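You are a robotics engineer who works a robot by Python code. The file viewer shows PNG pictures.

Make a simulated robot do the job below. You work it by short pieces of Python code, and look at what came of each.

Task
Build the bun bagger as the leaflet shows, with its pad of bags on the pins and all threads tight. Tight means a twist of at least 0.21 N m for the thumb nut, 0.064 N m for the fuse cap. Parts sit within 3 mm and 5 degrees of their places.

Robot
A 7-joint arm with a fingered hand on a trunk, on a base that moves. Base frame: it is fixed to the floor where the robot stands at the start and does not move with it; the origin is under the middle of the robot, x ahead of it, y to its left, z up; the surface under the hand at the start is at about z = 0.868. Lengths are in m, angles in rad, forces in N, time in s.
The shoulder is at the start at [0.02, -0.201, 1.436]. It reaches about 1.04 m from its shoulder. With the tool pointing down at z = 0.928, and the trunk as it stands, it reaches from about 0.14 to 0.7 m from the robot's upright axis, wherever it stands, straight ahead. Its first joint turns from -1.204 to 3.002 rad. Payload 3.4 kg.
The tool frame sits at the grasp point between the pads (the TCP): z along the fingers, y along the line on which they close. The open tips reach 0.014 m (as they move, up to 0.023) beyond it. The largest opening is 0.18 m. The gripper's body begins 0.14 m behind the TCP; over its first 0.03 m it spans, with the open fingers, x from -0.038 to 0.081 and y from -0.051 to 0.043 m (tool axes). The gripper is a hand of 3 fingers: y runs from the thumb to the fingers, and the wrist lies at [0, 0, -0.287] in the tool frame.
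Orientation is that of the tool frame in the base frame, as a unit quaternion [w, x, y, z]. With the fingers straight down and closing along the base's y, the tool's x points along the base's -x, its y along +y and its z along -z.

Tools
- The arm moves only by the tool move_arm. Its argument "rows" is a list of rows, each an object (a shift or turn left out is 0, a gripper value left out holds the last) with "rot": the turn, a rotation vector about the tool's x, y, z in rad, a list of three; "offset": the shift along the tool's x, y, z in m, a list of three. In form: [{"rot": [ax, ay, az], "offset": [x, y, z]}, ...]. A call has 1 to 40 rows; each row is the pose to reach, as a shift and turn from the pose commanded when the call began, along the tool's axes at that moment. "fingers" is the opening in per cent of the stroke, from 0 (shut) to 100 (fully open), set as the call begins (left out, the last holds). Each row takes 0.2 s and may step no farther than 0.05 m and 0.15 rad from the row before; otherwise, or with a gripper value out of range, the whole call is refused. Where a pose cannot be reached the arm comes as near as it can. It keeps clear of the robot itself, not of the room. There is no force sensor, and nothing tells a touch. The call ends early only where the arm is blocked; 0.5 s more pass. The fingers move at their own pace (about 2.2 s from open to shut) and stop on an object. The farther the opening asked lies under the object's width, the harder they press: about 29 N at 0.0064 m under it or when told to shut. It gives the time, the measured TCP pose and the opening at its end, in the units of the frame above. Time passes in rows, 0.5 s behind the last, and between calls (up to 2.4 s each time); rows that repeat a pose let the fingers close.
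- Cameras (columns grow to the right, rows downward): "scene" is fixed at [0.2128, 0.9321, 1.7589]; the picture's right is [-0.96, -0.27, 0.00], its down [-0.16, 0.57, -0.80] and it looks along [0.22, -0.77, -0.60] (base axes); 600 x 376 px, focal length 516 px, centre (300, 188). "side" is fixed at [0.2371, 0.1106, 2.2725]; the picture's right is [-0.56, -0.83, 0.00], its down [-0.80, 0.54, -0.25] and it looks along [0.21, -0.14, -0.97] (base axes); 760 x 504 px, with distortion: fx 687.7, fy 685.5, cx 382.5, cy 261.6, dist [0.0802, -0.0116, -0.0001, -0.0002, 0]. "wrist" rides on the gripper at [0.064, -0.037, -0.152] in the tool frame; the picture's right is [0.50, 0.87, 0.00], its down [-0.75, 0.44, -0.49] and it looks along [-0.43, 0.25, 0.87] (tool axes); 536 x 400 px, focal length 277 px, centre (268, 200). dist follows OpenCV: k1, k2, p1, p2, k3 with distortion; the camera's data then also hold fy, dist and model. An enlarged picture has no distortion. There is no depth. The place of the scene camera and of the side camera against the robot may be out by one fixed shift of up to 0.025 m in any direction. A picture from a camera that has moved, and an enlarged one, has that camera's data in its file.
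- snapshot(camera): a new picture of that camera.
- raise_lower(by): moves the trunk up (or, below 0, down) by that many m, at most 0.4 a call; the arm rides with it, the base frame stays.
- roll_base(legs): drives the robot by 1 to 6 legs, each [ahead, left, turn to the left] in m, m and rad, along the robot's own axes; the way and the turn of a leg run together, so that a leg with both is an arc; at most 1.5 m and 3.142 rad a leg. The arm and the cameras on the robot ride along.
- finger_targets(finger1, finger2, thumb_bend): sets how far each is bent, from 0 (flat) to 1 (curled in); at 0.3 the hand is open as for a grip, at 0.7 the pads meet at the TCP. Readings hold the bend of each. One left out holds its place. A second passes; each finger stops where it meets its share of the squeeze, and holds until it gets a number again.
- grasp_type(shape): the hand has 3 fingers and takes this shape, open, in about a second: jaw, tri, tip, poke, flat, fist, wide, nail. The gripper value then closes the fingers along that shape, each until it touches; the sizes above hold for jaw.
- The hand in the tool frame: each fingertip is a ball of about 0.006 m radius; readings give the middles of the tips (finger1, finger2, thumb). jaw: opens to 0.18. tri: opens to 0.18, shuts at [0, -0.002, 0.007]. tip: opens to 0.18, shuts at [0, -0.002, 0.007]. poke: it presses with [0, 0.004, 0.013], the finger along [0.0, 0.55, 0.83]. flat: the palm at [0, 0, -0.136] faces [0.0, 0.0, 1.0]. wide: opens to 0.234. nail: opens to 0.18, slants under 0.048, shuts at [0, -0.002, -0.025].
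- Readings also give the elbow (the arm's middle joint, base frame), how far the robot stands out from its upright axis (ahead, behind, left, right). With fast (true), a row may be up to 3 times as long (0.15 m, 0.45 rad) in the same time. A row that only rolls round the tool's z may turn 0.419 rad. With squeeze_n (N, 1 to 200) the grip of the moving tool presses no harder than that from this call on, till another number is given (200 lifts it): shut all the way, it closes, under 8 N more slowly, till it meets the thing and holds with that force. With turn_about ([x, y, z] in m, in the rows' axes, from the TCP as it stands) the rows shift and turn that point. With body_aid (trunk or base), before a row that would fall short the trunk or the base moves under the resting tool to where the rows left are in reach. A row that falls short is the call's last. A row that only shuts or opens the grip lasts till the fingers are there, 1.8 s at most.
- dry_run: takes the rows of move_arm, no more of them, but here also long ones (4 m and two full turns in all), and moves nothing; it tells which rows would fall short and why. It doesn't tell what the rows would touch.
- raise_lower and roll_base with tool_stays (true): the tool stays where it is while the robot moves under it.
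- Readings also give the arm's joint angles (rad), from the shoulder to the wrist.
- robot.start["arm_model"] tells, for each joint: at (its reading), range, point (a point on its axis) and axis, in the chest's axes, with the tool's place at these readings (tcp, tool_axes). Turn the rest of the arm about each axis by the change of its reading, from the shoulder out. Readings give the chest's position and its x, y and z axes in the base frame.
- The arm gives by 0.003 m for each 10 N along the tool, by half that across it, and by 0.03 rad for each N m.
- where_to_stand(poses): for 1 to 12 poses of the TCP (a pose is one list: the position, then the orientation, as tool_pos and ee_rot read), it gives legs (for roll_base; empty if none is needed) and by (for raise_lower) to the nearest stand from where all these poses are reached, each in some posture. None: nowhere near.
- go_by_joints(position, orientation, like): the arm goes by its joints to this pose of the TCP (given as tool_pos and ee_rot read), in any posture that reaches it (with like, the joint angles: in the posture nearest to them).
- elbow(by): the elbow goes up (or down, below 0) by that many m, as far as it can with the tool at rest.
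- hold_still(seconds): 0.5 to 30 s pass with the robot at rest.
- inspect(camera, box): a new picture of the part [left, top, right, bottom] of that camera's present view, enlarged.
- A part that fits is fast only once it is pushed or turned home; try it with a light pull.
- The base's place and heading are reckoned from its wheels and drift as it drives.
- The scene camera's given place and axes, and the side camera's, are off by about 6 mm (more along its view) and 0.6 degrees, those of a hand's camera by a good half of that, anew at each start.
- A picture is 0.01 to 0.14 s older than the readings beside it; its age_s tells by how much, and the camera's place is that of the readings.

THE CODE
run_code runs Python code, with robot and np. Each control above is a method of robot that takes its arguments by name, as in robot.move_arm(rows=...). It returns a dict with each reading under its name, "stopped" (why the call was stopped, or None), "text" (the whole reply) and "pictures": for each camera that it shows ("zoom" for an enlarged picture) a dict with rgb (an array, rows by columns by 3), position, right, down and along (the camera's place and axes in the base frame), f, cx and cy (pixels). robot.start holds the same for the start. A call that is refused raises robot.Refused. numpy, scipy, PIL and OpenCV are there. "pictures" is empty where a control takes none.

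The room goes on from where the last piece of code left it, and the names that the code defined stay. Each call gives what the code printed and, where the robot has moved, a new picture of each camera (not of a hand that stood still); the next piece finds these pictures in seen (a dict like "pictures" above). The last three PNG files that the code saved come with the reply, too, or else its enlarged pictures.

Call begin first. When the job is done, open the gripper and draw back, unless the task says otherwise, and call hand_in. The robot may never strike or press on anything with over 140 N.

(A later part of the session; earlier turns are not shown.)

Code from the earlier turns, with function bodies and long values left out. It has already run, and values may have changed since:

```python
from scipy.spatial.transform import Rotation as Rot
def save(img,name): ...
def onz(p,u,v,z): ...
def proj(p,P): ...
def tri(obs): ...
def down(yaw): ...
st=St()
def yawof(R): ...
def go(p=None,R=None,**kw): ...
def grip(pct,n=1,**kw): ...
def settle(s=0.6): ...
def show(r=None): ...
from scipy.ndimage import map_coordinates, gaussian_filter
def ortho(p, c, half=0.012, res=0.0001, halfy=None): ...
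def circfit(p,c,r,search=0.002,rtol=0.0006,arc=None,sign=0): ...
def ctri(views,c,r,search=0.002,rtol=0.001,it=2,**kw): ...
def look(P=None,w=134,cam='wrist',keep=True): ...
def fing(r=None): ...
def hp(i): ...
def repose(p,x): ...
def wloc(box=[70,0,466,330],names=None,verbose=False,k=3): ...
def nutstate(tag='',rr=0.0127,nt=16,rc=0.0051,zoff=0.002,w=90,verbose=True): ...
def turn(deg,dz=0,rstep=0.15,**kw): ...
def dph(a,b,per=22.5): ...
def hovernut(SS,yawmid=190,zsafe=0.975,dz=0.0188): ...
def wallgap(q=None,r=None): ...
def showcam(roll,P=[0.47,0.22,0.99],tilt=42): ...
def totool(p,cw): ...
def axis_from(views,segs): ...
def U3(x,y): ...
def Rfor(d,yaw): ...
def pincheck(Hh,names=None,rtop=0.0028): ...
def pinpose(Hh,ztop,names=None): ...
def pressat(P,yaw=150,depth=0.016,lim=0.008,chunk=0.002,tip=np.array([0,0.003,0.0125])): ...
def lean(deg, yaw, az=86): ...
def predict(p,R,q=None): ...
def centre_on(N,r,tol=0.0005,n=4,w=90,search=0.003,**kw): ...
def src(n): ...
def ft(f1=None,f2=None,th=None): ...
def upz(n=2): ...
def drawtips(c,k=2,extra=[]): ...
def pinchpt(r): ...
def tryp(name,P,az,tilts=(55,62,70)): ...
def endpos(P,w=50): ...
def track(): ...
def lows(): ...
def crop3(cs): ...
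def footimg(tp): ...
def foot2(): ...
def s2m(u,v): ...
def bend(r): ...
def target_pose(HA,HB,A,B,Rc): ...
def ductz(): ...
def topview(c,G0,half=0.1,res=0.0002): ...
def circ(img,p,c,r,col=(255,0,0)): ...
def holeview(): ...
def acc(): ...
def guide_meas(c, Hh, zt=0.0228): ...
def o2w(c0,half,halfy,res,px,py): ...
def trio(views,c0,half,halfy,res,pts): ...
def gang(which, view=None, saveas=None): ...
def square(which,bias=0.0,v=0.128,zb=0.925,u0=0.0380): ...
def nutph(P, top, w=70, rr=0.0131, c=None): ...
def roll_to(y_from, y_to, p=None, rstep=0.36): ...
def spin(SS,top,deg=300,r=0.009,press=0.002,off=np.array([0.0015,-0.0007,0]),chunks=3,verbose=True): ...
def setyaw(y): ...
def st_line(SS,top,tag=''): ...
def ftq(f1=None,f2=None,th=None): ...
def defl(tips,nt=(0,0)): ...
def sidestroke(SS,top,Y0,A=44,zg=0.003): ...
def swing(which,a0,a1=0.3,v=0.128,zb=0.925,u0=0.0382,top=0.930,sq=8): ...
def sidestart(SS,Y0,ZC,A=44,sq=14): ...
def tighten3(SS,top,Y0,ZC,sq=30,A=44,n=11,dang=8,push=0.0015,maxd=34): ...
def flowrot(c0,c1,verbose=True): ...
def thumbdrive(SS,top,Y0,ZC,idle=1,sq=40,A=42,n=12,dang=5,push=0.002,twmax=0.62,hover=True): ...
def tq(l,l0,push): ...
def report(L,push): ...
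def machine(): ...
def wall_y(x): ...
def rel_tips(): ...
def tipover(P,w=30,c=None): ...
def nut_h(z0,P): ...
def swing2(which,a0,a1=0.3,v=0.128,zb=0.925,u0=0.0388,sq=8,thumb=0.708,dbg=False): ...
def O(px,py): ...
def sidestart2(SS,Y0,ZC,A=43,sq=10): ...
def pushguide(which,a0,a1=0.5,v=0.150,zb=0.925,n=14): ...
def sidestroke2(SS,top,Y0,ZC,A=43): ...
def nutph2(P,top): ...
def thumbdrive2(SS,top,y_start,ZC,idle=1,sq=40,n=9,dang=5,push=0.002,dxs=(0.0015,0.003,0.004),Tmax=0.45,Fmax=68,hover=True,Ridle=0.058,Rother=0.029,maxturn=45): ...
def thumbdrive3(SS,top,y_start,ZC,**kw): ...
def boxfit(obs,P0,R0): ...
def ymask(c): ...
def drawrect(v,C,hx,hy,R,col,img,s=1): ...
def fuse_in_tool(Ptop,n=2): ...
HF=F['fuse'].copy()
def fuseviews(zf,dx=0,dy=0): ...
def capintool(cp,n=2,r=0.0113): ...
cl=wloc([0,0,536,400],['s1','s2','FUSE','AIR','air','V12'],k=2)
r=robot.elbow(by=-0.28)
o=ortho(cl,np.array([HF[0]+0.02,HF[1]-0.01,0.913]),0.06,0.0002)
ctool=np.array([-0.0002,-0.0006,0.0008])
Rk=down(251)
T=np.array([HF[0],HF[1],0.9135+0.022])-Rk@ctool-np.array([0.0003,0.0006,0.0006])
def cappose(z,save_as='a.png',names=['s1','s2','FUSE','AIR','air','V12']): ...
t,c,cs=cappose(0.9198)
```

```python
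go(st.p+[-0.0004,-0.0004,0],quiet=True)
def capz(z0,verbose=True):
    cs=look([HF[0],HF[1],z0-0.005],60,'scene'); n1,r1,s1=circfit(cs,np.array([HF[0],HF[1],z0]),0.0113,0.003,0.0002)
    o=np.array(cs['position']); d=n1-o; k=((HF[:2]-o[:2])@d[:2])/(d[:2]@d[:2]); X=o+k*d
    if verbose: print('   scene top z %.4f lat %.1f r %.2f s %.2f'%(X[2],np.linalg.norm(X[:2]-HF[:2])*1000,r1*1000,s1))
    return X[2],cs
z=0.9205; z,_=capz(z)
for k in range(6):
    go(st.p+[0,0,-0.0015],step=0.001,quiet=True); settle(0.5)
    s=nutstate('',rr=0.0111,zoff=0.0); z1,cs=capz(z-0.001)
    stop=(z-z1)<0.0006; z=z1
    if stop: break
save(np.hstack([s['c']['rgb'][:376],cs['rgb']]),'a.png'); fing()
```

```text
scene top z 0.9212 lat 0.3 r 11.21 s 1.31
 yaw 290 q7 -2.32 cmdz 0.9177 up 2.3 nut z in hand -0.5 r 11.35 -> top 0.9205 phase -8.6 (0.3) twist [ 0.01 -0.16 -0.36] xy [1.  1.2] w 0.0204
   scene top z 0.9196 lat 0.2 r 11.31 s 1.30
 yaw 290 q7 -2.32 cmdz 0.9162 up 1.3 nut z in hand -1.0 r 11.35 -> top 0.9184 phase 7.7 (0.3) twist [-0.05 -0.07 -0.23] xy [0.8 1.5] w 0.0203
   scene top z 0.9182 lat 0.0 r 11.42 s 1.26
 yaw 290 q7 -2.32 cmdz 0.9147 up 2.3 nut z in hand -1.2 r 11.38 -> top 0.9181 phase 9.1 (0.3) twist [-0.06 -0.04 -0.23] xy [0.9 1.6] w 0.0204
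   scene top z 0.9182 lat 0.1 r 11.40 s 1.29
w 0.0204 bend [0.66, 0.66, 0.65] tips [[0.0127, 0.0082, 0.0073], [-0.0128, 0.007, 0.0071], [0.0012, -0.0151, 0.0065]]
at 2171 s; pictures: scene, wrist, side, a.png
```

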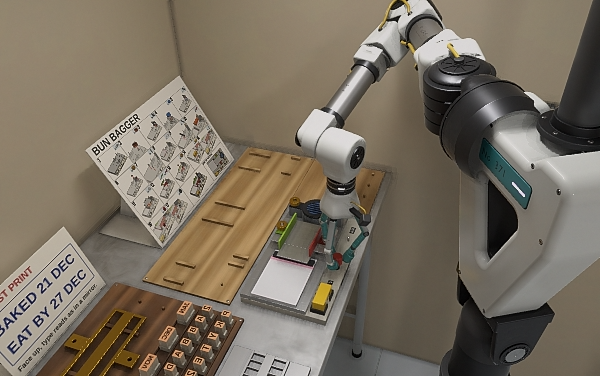

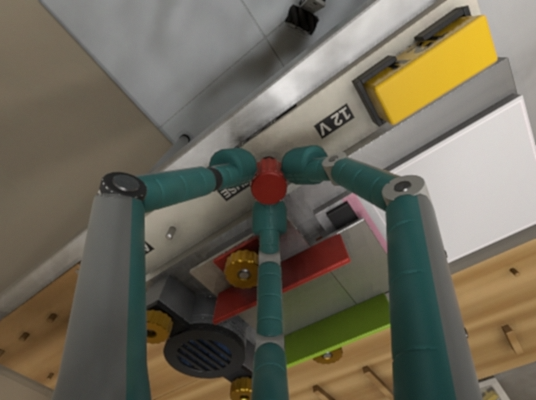

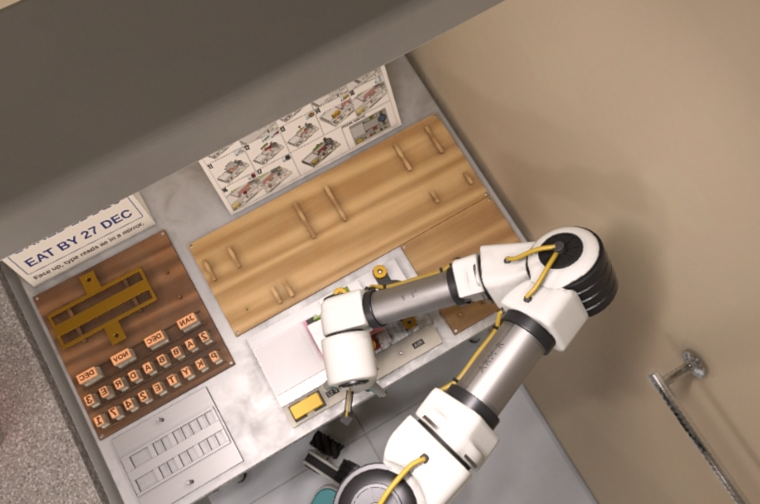

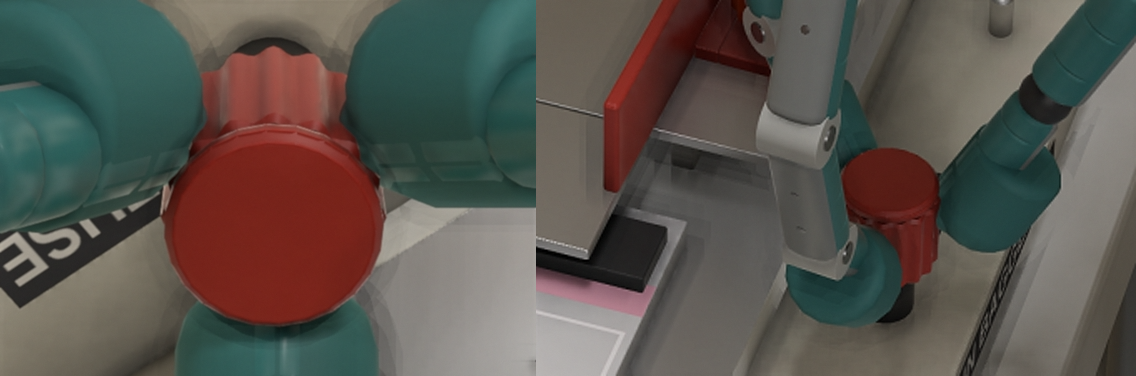

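```python
def capph(c,ztop=None):
    # rib phase relative to the tool, from the lower rim's outline (deg mod 22.5)
    g=c['tp']+c['tR']@np.array([0,0,-0.0008]); n1,r1,s1=circfit(c,g,0.0114,0.002,0.0002)
    o=np.array(c['position']); d=n1-o; ot=c['tR'].T@(o-c['tp']); dt=c['tR'].T@d
    k=-(ot[:2]@dt[:2])/(dt[:2]@dt[:2]); top=o+k*d
    az0=np.degrees(np.arctan2(-0.037,0.064)); th=np.radians(az0+np.arange(-33.75,33.75,0.75)); U=np.stack([np.cos(th),np.sin(th),0*th],1)@c['tR'].T
    im=c['rgb'].astype(np.float32); red=np.clip(((im[...,0]-im[...,1])/(im[...,0]+10)-0.12)/0.15,0,1)
    v=np.sum([map_coordinates(red,(proj(c,top+[0,0,-0.022]+U*r)-0.5).T[::-1],order=1,mode='nearest') for r in np.arange(0.009,0.0145,0.0001)],0)
    v=v-np.polyval(np.polyfit(th,v,2),th); z=(v*np.exp(1j*16*th)).mean()
    return np.degrees(np.angle(z))/16,abs(z),(ot+k*dt)[2]
def capstate(z0,tag=''):
    c=look(st.p,90,keep=False); ph,a,zin=capph(c); z,cs=capz(z0,False); rv=np.degrees(Rot.from_matrix(c['tR']@st.R.T).as_rotvec())
    print(tag,'yaw %.0f q7 %.2f cmdz %.4f up %.1f zin %.1f scene top %.4f ph %.1f (%.1f)'%(yawof(st.R)%360,st.r['joint angles'][6],st.p[2],(c['tp'][2]-st.p[2])*1000,zin*1000,z,ph,a),'tw',np.round(rv,2),'xy',np.round((c['tp']-st.p)[:2]*1000,1),'w',st.r['width'])
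    return dict(z=z,ph=ph,tw=rv[2],c=c,cs=cs,zin=zin)
s=capstate(0.918); ims=[]
for d in (39,60,60,60):
    r=turn(d,-0.001*d/360,rstep=0.15); settle(0.5); s=capstate(s['z']); ims.append(np.vstack([s['c']['rgb'][:,118:418],s['cs']['rgb'][:,150:450]]))
    if r['stopped']: break
save(np.hstack(ims),'a.png')
```

```text
yaw 290 q7 -2.32 cmdz 0.9147 up 2.3 zin -1.2 scene top 0.9182 ph -7.5 (2.2) tw [-0.06 -0.04 -0.23] xy [0.9 1.6] w 0.0204
 yaw 251 q7 -1.65 cmdz 0.9146 up 1.7 zin -1.8 scene top 0.9182 ph -7.3 (2.2) tw [ 0.15 -0.12  0.08] xy [ 2.  -0.4] w 0.0207
 yaw 191 q7 -0.61 cmdz 0.9144 up 2.4 zin -1.2 scene top 0.9173 ph -8.8 (2.4) tw [ 0.16 -0.26 -0.16] xy [1.3 1. ] w 0.0221
 yaw 131 q7 0.43 cmdz 0.9143 up 2.6 zin -0.8 scene top 0.9177 ph -9.3 (2.3) tw [ 0.12 -0.2   0.04] xy [0.6 0.8] w 0.0219
 yaw 71 q7 1.46 cmdz 0.9141 up 1.4 zin -1.1 scene top 0.9176 ph -6.9 (2.6) tw [ 0.01 -0.02  0.04] xy [-0.5  1. ] w 0.0214
at 2180 s; pictures: scene, wrist, side, a.png
```

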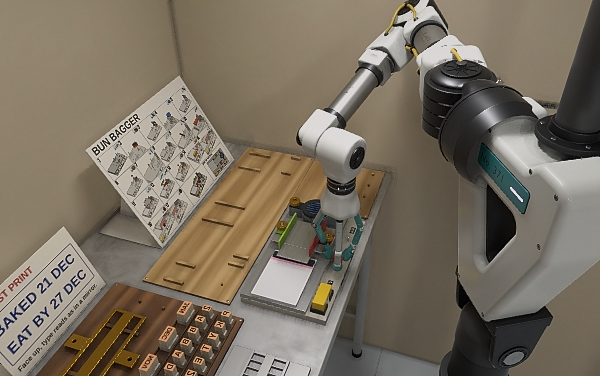

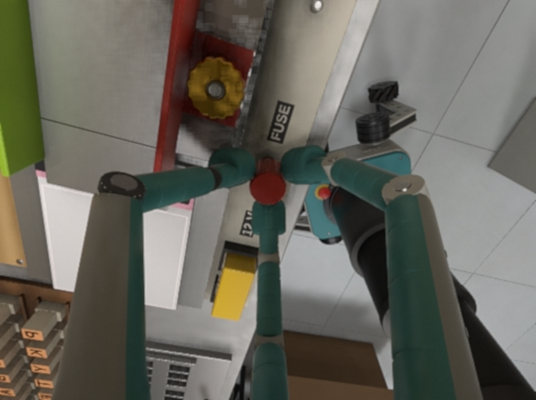

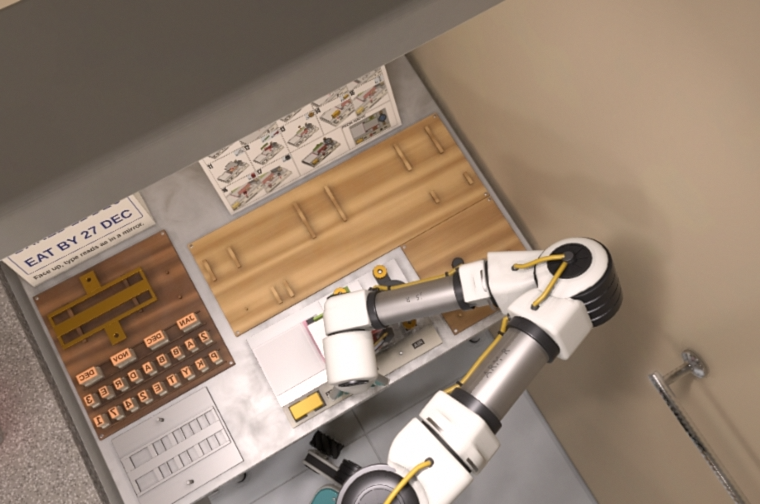

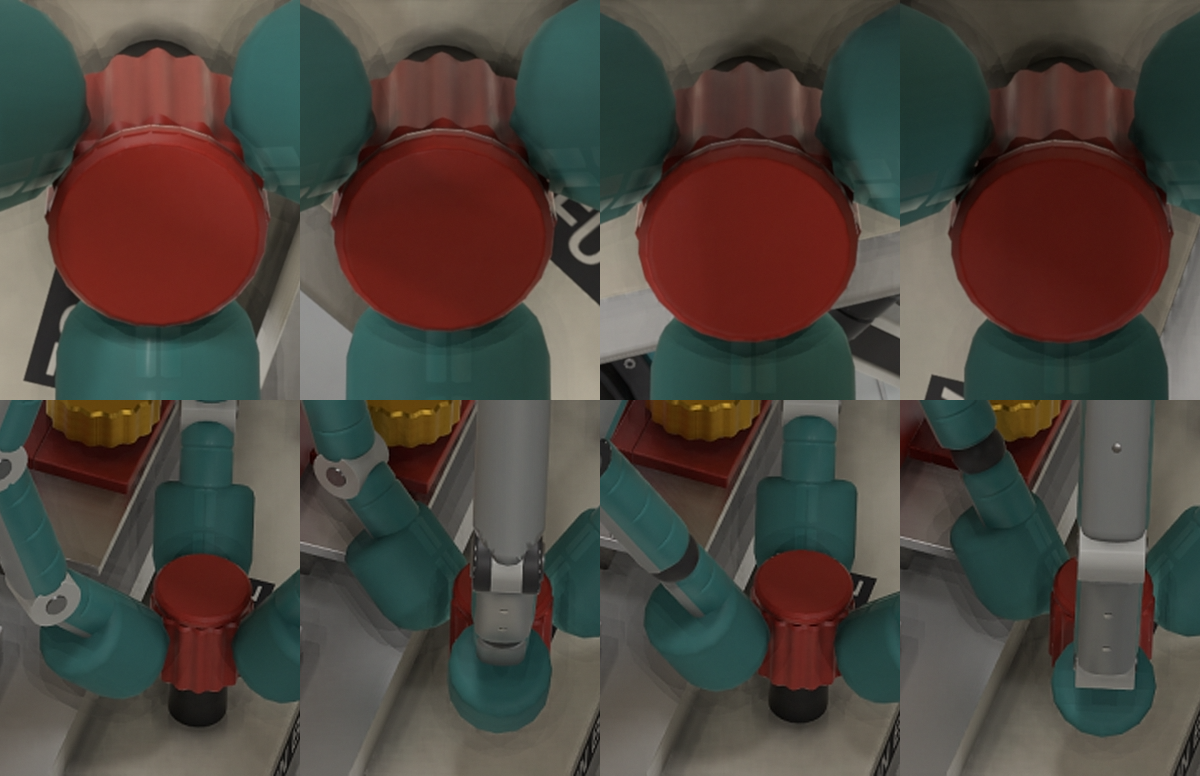

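```python
r=turn(60,-0.0002,rstep=0.15); settle(0.5); s=capstate(s['z'])
go(st.p+[0,0,0.003],step=0.001,quiet=True); settle(0.5); s=capstate(s['z'],'pull')
go(st.p+[0,0,-0.002],step=0.001,quiet=True); settle(0.5); s=capstate(s['z'],'back')
save(np.hstack([s['c']['rgb'][:376],s['cs']['rgb']]),'a.png'); show()
```

```text
yaw 11 q7 2.49 cmdz 0.9139 up 1.9 zin -1.2 scene top 0.9172 ph -7.9 (2.3) tw [0.07 0.06 0.03] xy [0.6 1.3] w 0.0214
pull yaw 11 q7 2.48 cmdz 0.9169 up -0.6 zin -0.9 scene top 0.9172 ph -7.8 (2.3) tw [0.07 0.04 0.17] xy [0.8 2.8] w 0.0212
back yaw 11 q7 2.49 cmdz 0.9149 up 0.9 zin -0.9 scene top 0.9172 ph -6.7 (2.2) tw [0.04 0.04 0.16] xy [0.8 3.3] w 0.0215
t 2185.1 p [0.3791 0.0763 0.9155] yaw 11.3 z [-0.002 -0.    -1.   ] w 0.0215 err [-0.3  2.   0.6] rerr [-0.01  0.11  0.25] q [ 1.57  1.88 -2.19  2.43 -2.07  1.18  2.49] elb [ 0.26 -0.22  1.35]
at 2185 s; pictures: scene, wrist, side, a.png
```

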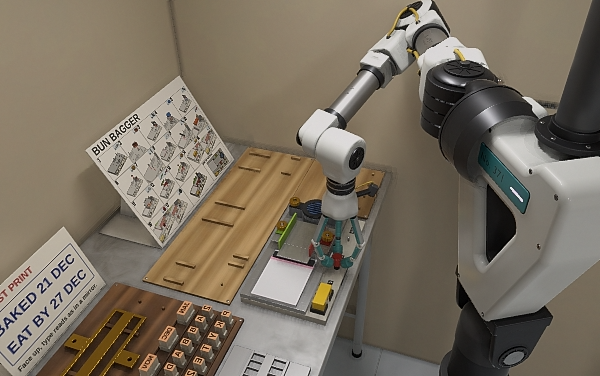

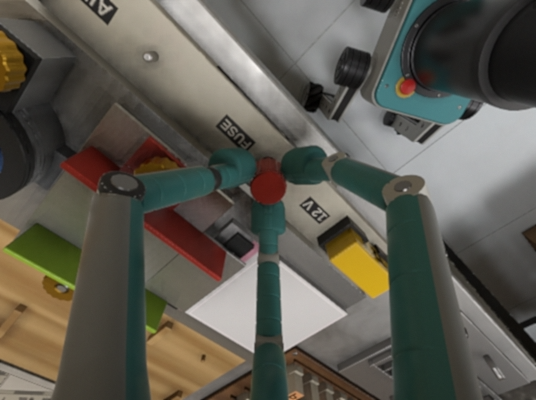

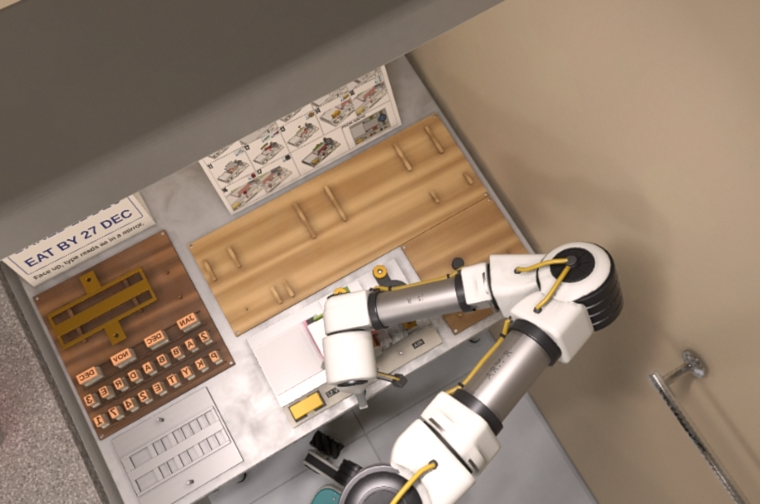

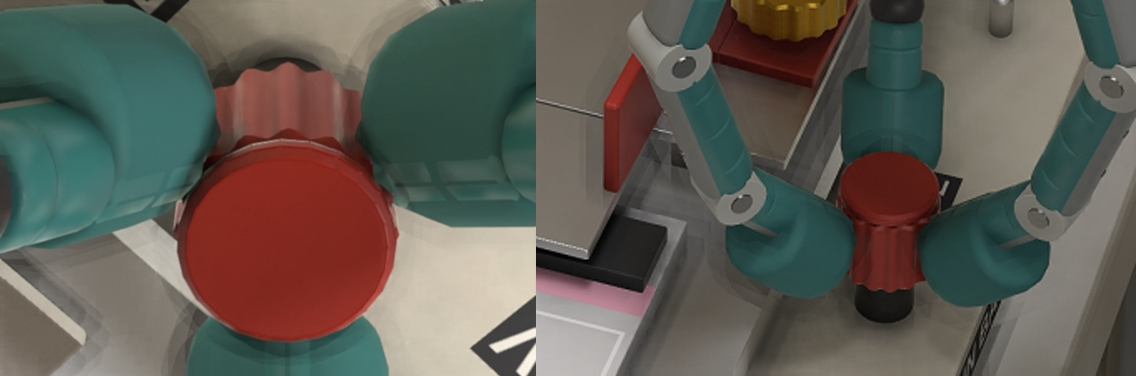

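```python
CX=np.array([HF[0]-0.0008,HF[1]-0.0010])
def caprewind(top,yaw_to=251,sq=10,zg=0.0012):
    grip(17,1)
    go([CX[0],CX[1],top+0.016],step=0.008,quiet=True)
    d=(yaw_to-yawof(st.R))%360; roll_to(0,d)
    go([CX[0],CX[1],top+zg],step=0.005,quiet=True); settle(0.5)
    grip(0,1,squeeze_n=sq); settle(0.5)
def capstroke(top,chunks=(60,60,60,60,20),pitch=0.0015):
    s0=capstate(top,'grip')
    for d in chunks:
        r=turn(d,-pitch*d/360,rstep=0.15); settle(0.5); top-=pitch*d/360; s=capstate(top,'    ')
        y=yawof(st.R)%120
        if abs(y-11)<25: top=s['z']
        if r['stopped'] or abs(dph(s['ph'],s0['ph']))>4.5: print('SLIP?'); return top,True,s
        s0=s
    return top,False,s
top=0.9172
caprewind(top); fing(); top,sl,s=capstroke(top)
save(np.hstack([s['c']['rgb'][:376],s['cs']['rgb']]),'a.png')
```

```text
w 0.0212 bend [0.66, 0.66, 0.65] tips [[0.0142, 0.0082, 0.0073], [-0.0131, 0.008, 0.0077], [0.0007, -0.0157, 0.0062]]
grip yaw 251 q7 -1.60 cmdz 0.9184 up 0.4 zin 3.2 scene top 0.9172 ph 7.4 (2.0) tw [ 0.06  0.02 -0.31] xy [0.8 0. ] w 0.0212
     yaw 191 q7 -0.57 cmdz 0.9182 up 0.8 zin 2.9 scene top 0.9167 ph 7.2 (2.4) tw [ 0.15 -0.25 -0.04] xy [0.6 0.8] w 0.0223
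     yaw 131 q7 0.46 cmdz 0.9179 up 1.1 zin 3.6 scene top 0.9167 ph 6.7 (1.1) tw [-0.01 -0.04  0.06] xy [-0.1  0.9] w 0.0212
     yaw 71 q7 1.50 cmdz 0.9177 up -0.2 zin 3.7 scene top 0.9161 ph 9.4 (2.1) tw [-0.02  0.18 -0.01] xy [0.4 1. ] w 0.0212
     yaw 11 q7 2.53 cmdz 0.9174 up 0.9 zin 2.7 scene top 0.9161 ph 8.2 (2.0) tw [0.07 0.09 0.17] xy [0.8 0.7] w 0.0209
     yaw 351 q7 2.88 cmdz 0.9173 up 0.4 zin 2.0 scene top 0.9158 ph 9.0 (2.0) tw [ 0.07 -0.08  0.06] xy [1.2 1.8] w 0.0226
at 2206 s; pictures: scene, wrist, side, a.png
```

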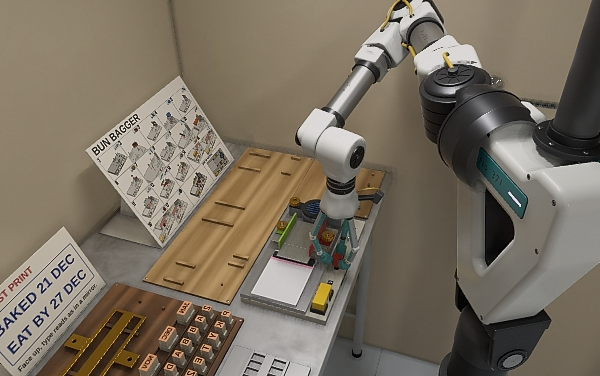

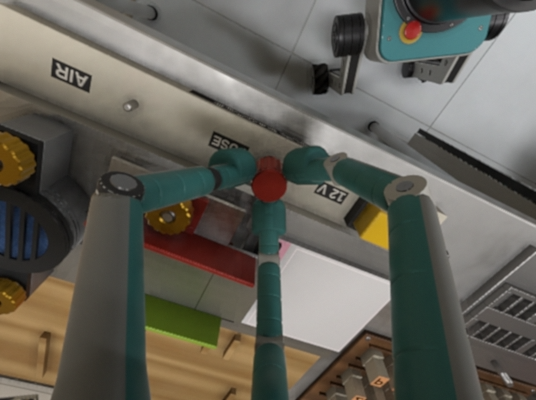

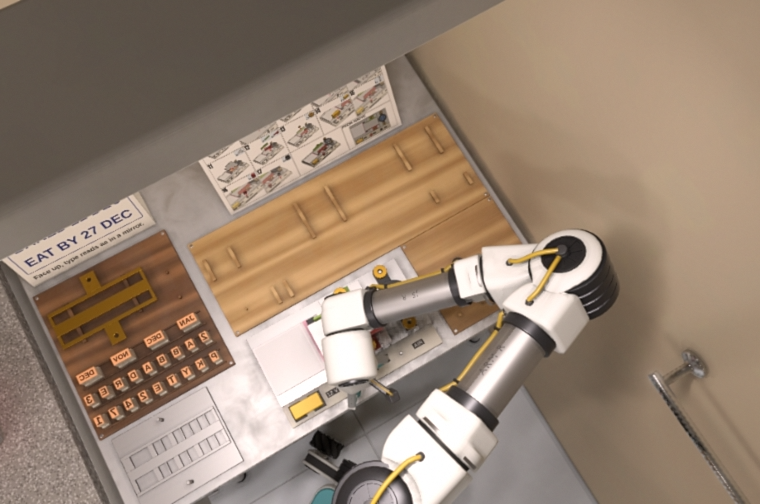

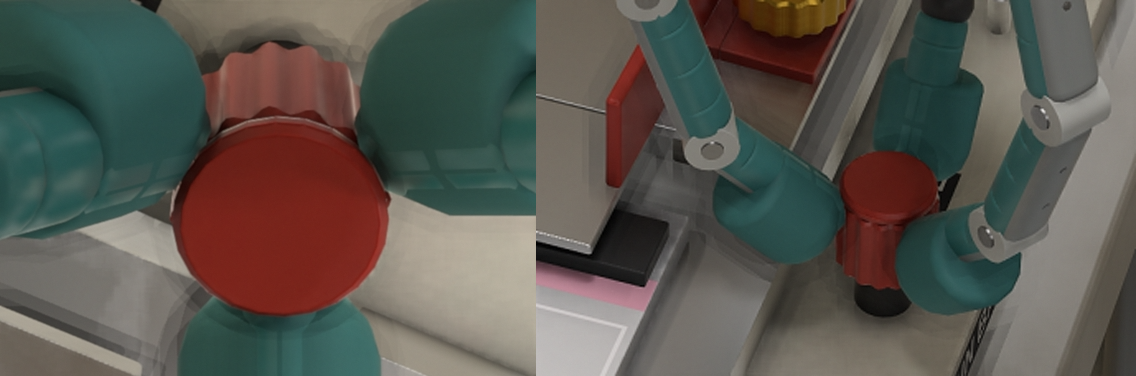

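```python
caprewind(top,zg=0.0007); top,sl,s=capstroke(top,chunks=(40,40,40,40,40,40,20))
save(np.hstack([s['c']['rgb'][:376],s['cs']['rgb']]),'a.png')
```

```text
grip yaw 251 q7 -1.57 cmdz 0.9167 up 0.3 zin 3.3 scene top 0.9161 ph -1.7 (1.9) tw [ 0.1  -0.11 -0.23] xy [0.5 0.3] w 0.0207
     yaw 211 q7 -0.89 cmdz 0.9165 up 0.1 zin 2.4 scene top 0.9157 ph -3.7 (2.3) tw [-0.03  0.1  -0.21] xy [-0.7  0.8] w 0.0207
     yaw 171 q7 -0.19 cmdz 0.9164 up -0.3 zin 3.1 scene top 0.9159 ph -3.3 (2.3) tw [-0.06 -0.12 -0.35] xy [-0.2  1. ] w 0.0207
     yaw 131 q7 0.48 cmdz 0.9162 up -0.0 zin 2.0 scene top 0.9156 ph -0.9 (0.9) tw [ 0.32 -0.12  0.07] xy [1.5 2.3] w 0.021
     yaw 91 q7 1.18 cmdz 0.9160 up 0.9 zin 2.7 scene top 0.9152 ph 4.8 (2.4) tw [ 0.   -0.24 -0.01] xy [0.9 1.7] w 0.021
SLIP?
at 2223 s; pictures: scene, wrist, side, a.png
```

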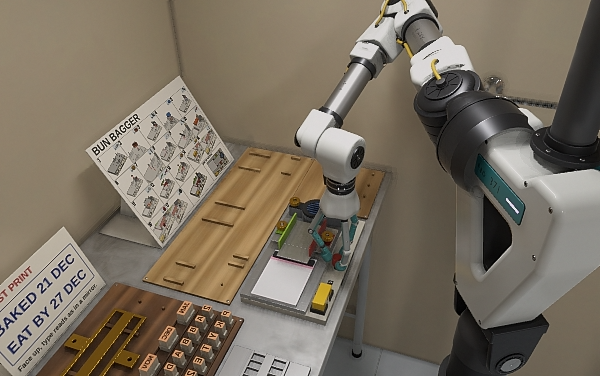

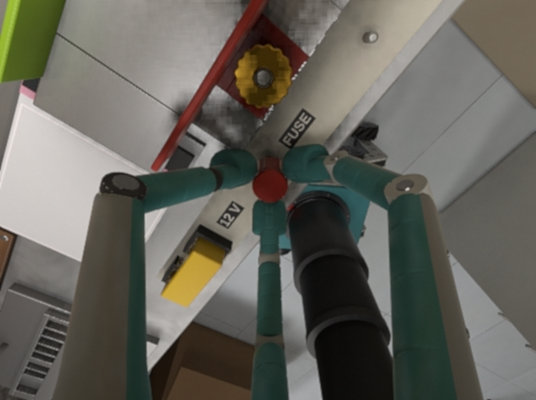

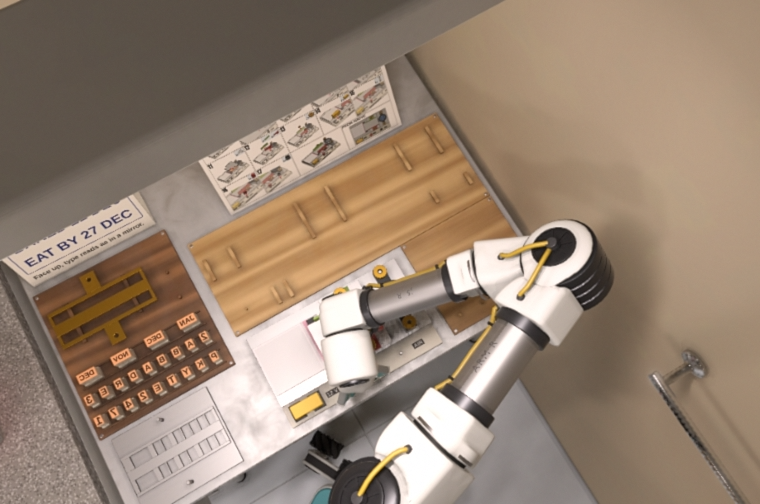

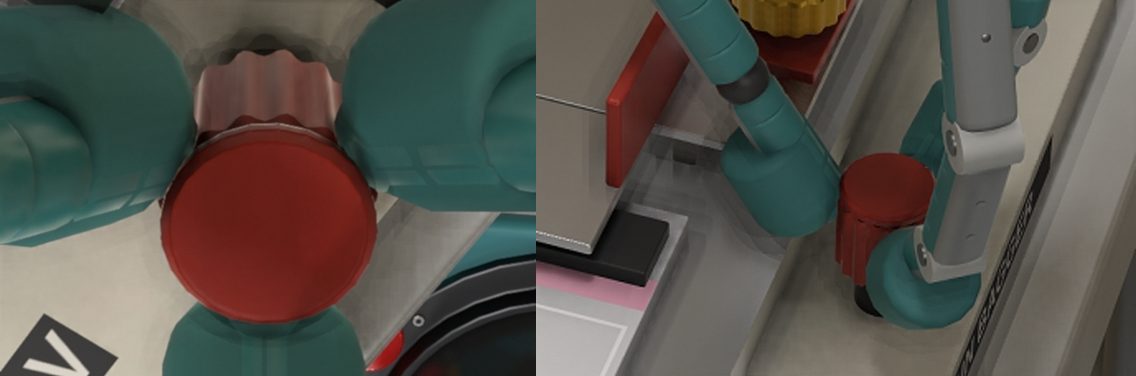

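```python
show(); print(wallgap(), st.r['chest position'], st.r['trunk travel left (down, up)'])
ims=[]
for k in range(6):
    turn(8,-0.00003,rstep=0.1); settle(0.5); s=capstate(top); ims.append(s['c']['rgb'][:200,118:418])
fing(); save(np.vstack([np.hstack(ims[:3]),np.hstack(ims[3:])]),'a.png')
```

```text
t 2223.3 p [0.3798 0.0763 0.9154] yaw 91.0 z [ 0.003  0.    -1.   ] w 0.021 err [ 0.3  1.8 -0.6] rerr [ 0.   -0.16 -0.03] q [ 1.03  1.84 -1.69  2.46 -2.02  1.07  1.18] elb [ 0.3  -0.22  1.39] 
{'house': 0.392, 'elbow': 0.058, 'palm': 0.417, 'cam': 0.378, 'knuck': 0.403} [0.0786, 0.3159, 1.356] [-0.463, 0.08]
 yaw 83 q7 1.31 cmdz 0.9160 up 0.2 zin 2.3 scene top 0.9153 ph 2.8 (2.2) tw [ 0.16 -0.25  0.24] xy [0.4 1.4] w 0.0212
 yaw 75 q7 1.45 cmdz 0.9160 up 0.3 zin 2.4 scene top 0.9148 ph 2.9 (2.4) tw [-0.11  0.01 -0.1 ] xy [1.2 0.8] w 0.0217
 yaw 67 q7 1.58 cmdz 0.9159 up 0.5 zin 2.6 scene top 0.9149 ph 2.7 (2.1) tw [ 0.16 -0.02  0.2 ] xy [-0.3  2. ] w 0.0217
 yaw 59 q7 1.73 cmdz 0.9159 up 1.6 zin 2.8 scene top 0.9154 ph 2.6 (2.0) tw [ 0.16 -0.06 -0.08] xy [0.9 1.5] w 0.0209
 yaw 51 q7 1.87 cmdz 0.9159 up 0.8 zin 2.8 scene top 0.9154 ph 1.9 (2.0) tw [-0.11 -0.13 -0.22] xy [1.3 1.9] w 0.02
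 yaw 43 q7 2.00 cmdz 0.9158 up 0.7 zin 2.3 scene top 0.9151 ph 2.5 (2.0) tw [-0.01 -0.03  0.01] xy [0.8 1.3] w 0.0199
w 0.0199 bend [0.66, 0.66, 0.65] tips [[0.0148, 0.0086, 0.0072], [-0.0139, 0.0067, 0.0066], [-0.0004, -0.0148, 0.0068]]
at 2231 s; pictures: scene, wrist, side, a.png
```

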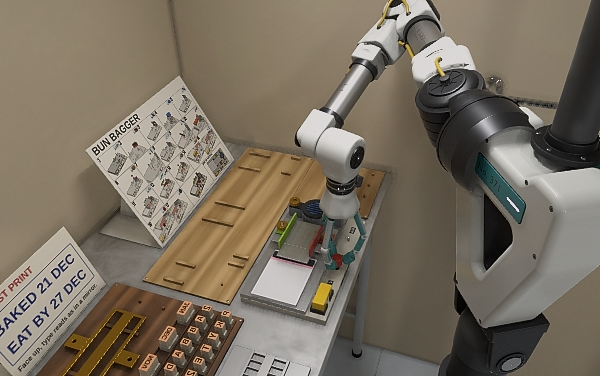

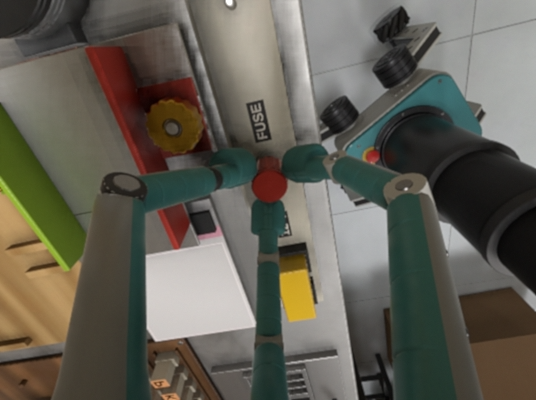

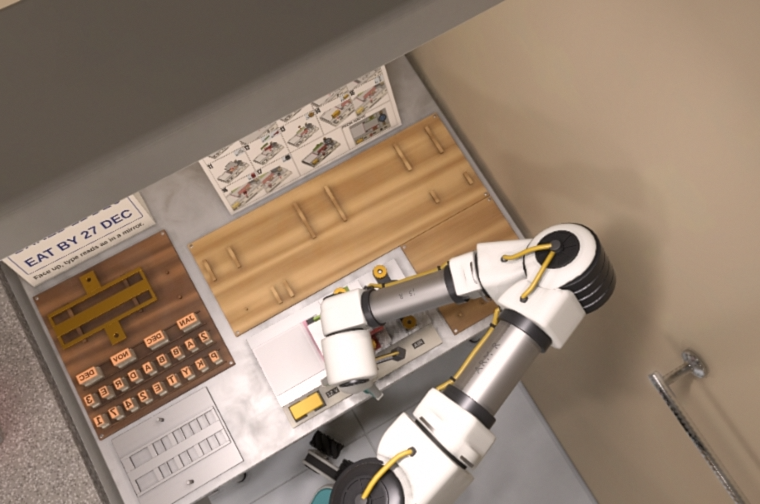

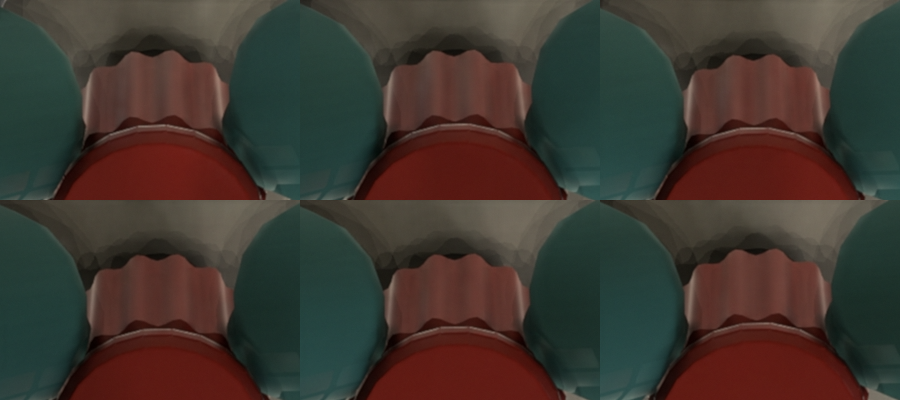

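```python
top=0.9152
top,sl,s=capstroke(top,chunks=(32,20))
if not sl:
    caprewind(top,zg=0.0007); top,sl,s=capstroke(top,chunks=(30,30,30,30,30,30,30,30,20))
save(np.hstack([s['c']['rgb'][:376],s['cs']['rgb']]),'a.png'); show()
```

```text
grip yaw 43 q7 2.00 cmdz 0.9158 up 0.7 zin 2.3 scene top 0.9151 ph 2.5 (2.0) tw [-0.01 -0.03  0.01] xy [0.8 1.3] w 0.0199
     yaw 11 q7 2.56 cmdz 0.9157 up 0.8 zin 2.4 scene top 0.9150 ph 2.3 (1.9) tw [ 0.06 -0.21 -0.28] xy [1.5 0.5] w 0.0199
     yaw 351 q7 2.90 cmdz 0.9156 up 1.0 zin 1.9 scene top 0.9149 ph 2.7 (1.9) tw [ 0.08 -0.07 -0.28] xy [1.1 0.8] w 0.0199
grip yaw 251 q7 -1.57 cmdz 0.9156 up -0.4 zin 3.5 scene top 0.9150 ph -7.5 (1.9) tw [-0.04  0.02 -0.09] xy [ 1.3 -1.4] w 0.0202
     yaw 221 q7 -1.06 cmdz 0.9155 up 0.5 zin 4.4 scene top 0.9148 ph 9.9 (2.0) tw [0.06 0.08 0.11] xy [-0.  -0.8] w 0.021
SLIP?
t 2246.0 p [0.3784 0.0751 0.9162] yaw 221.1 z [-0.001  0.002 -1.   ] w 0.021 err [-1.1  0.6  0.7] rerr [0.11 0.04 0.11] q [ 0.78  1.83 -1.48  2.45 -2.01  1.01 -1.06] elb [ 0.31 -0.21  1.41]
at 2246 s; pictures: scene, wrist, side, a.png
```

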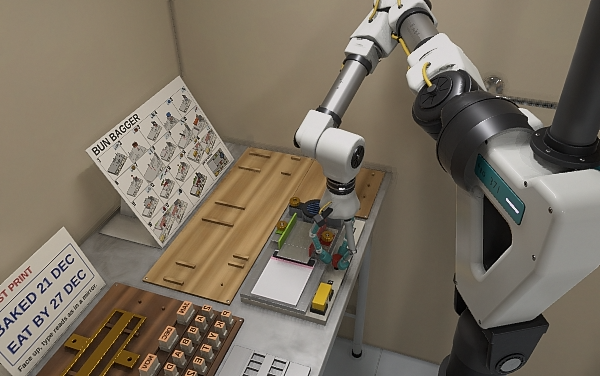

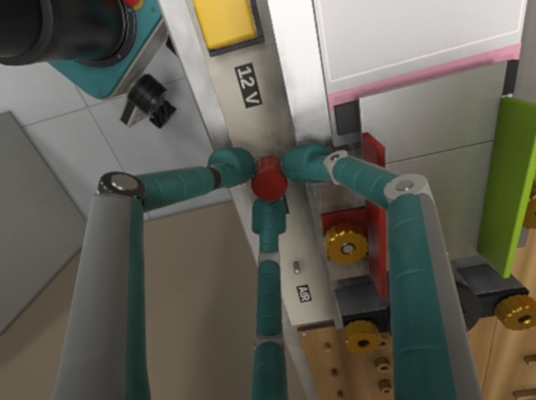

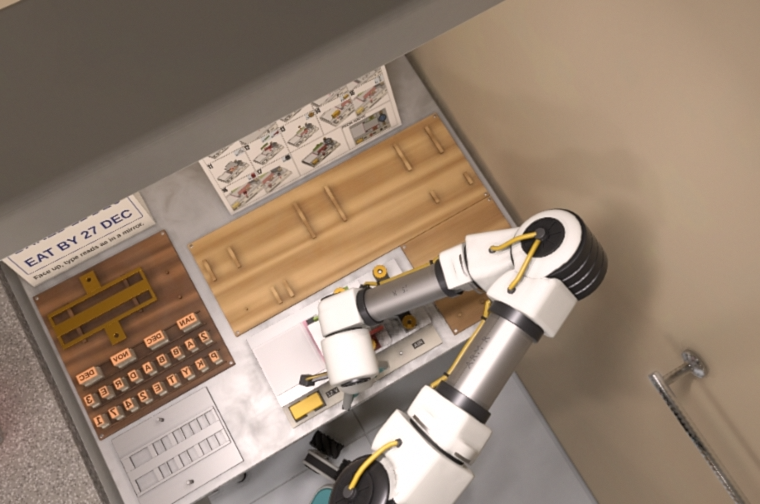

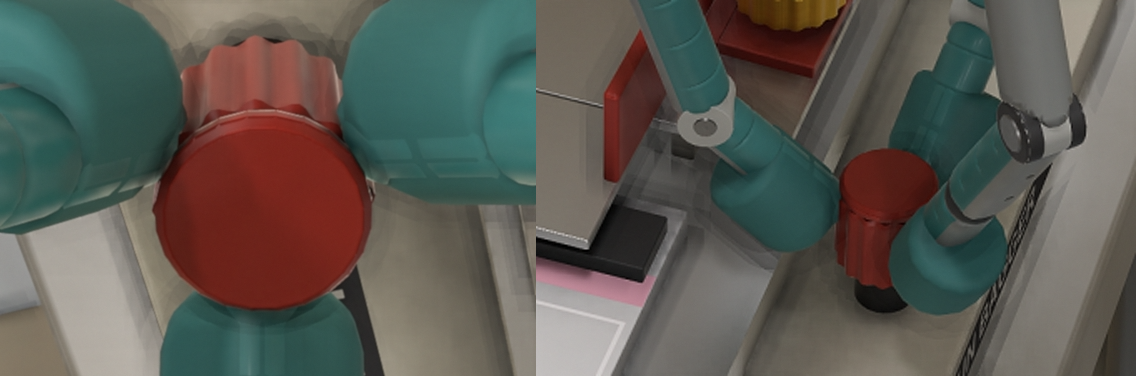

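```python
def capfine(n,d=8,stop_after=3):
    global s
    s0=capstate(top,'ref '); cnt=0
    for k in range(n):
        turn(d,-0.0015*d/360 if cnt==0 else 0,rstep=0.1); settle(0.5); s=capstate(top,'    ')
        if abs(dph(s['ph'],s0['ph']))>0.5*d: cnt+=1
        else: cnt=0
        s0=s
        if cnt>=stop_after: return True
    return False
print(capfine(10)); fing()
```

```text
ref  yaw 221 q7 -1.06 cmdz 0.9155 up 0.5 zin 4.4 scene top 0.9148 ph 9.9 (2.0) tw [0.06 0.08 0.11] xy [-0.  -0.8] w 0.021
     yaw 213 q7 -0.91 cmdz 0.9155 up 0.7 zin 3.8 scene top 0.9147 ph -9.2 (1.9) tw [-0.28 -0.03 -0.09] xy [ 0.5 -1.5] w 0.021
     yaw 205 q7 -0.78 cmdz 0.9154 up 0.1 zin 4.6 scene top 0.9148 ph 10.1 (2.0) tw [-0.19  0.05  0.  ] xy [ 0.4 -0.2] w 0.0212
     yaw 197 q7 -0.64 cmdz 0.9154 up 0.9 zin 3.5 scene top 0.9146 ph 10.5 (1.8) tw [-0.09  0.03 -0.35] xy [-0.4 -0.8] w 0.0219
     yaw 189 q7 -0.51 cmdz 0.9154 up 1.2 zin 3.8 scene top 0.9145 ph 10.2 (1.9) tw [ 0.07 -0.08  0.15] xy [ 1.1 -0.7] w 0.022
     yaw 181 q7 -0.36 cmdz 0.9153 up 0.3 zin 3.9 scene top 0.9147 ph 9.7 (1.9) tw [-0.23 -0.11 -0.04] xy [-0.3 -0.3] w 0.0222
     yaw 173 q7 -0.23 cmdz 0.9153 up -0.1 zin 4.4 scene top 0.9149 ph 8.3 (1.9) tw [-0.16  0.04  0.18] xy [0.8 0.2] w 0.0209
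     yaw 165 q7 -0.09 cmdz 0.9153 up 0.9 zin 3.6 scene top 0.9149 ph 10.7 (1.8) tw [ 0.07 -0.18 -0.15] xy [0.1 0. ] w 0.0208
     yaw 157 q7 0.04 cmdz 0.9152 up -0.4 zin 3.3 scene top 0.9149 ph 7.9 (1.6) tw [ 0.09 -0.09  0.03] xy [ 0.2 -0.1] w 0.0207
     yaw 149 q7 0.19 cmdz 0.9152 up 1.6 zin 3.2 scene top 0.9148 ph 9.1 (1.8) tw [-0.14  0.08 -0.19] xy [-0.7  1.1] w 0.0207
     yaw 141 q7 0.31 cmdz 0.9152 up -0.0 zin 3.7 scene top 0.9146 ph 6.4 (1.3) tw [-0.04  0.16  0.22] xy [ 0.4 -0.8] w 0.0207
False
w 0.0207 bend [0.66, 0.66, 0.65] tips [[0.0124, 0.0083, 0.0073], [-0.0128, 0.0065, 0.0071], [0.0, -0.0159, 0.0054]]
at 2260 s; pictures: scene, wrist, side, 5925_zoom.png, 5928_zoom.png, 5929_zoom.png
```

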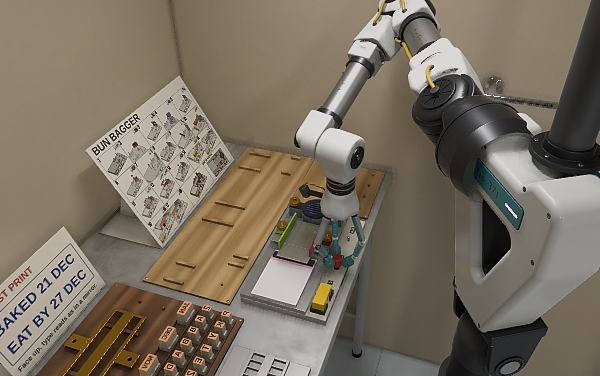

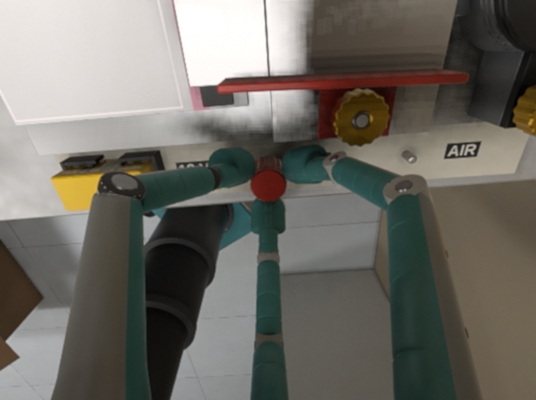

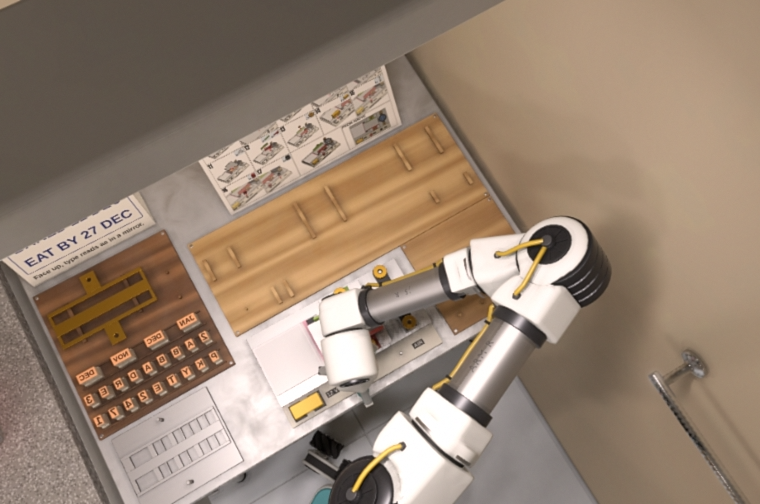

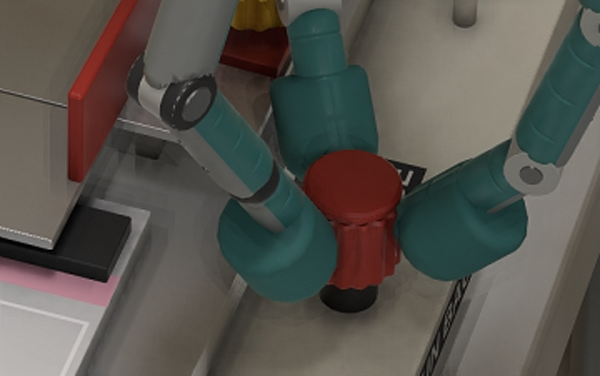

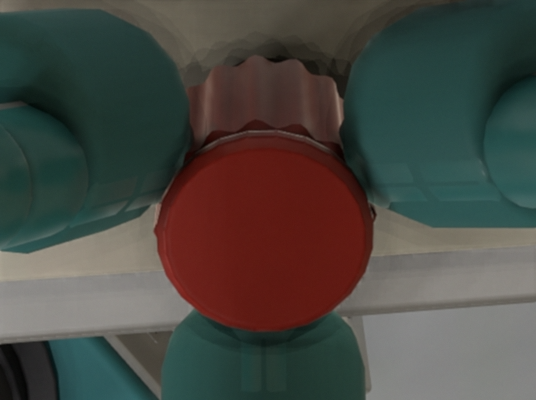

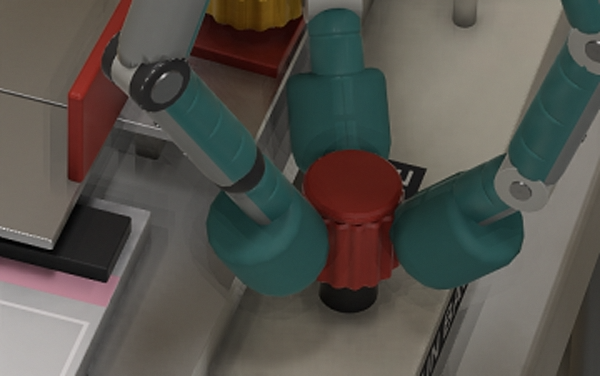

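```python
def capstroke(top,ymin=-9,d0=33.75,pitch=0.0015,thr=6.5):
    s0=capstate(top,'grip'); y=yawof(st.R)%360
    if y>330: y-=360
    while y-ymin>10:
        d=min(d0,y-ymin); y-=d
        r=turn(d,-pitch*d/360,rstep=0.15); settle(0.5); top-=pitch*d/360; s=capstate(top,'    ')
        if abs(y%120-11)<25: top=s['z']
        if r['stopped'] or abs(dph(s['ph'],s0['ph']))>thr: print('SLIP?'); return top,True,s
        s0=s
    return top,False,s
top=0.9146
top,sl,s=capstroke(top)
if not sl:
    caprewind(top,zg=0.0); top,sl,s=capstroke(top)
save(np.hstack([s['c']['rgb'][:376],s['cs']['rgb']]),'a.png'); show()
```

```text
grip yaw 141 q7 0.31 cmdz 0.9152 up -0.0 zin 3.7 scene top 0.9146 ph 6.2 (1.3) tw [-0.04  0.16  0.22] xy [ 0.4 -0.8] w 0.0207
     yaw 107 q7 0.90 cmdz 0.9150 up 0.3 zin 2.7 scene top 0.9144 ph -8.0 (2.1) tw [-0.01 -0.05 -0.16] xy [-0.6  1.3] w 0.0207
SLIP?
t 2261.4 p [0.3775 0.0757 0.9156] yaw 107.0 z [ 0. -0. -1.] w 0.0207 err [-2.   1.2  0.6] rerr [-0.   -0.   -0.26] q [ 0.92  1.85 -1.58  2.46 -2.    1.05  0.9 ] elb [ 0.3  -0.21  1.4 ]
at 2261 s; pictures: scene, wrist, side, a.png
```

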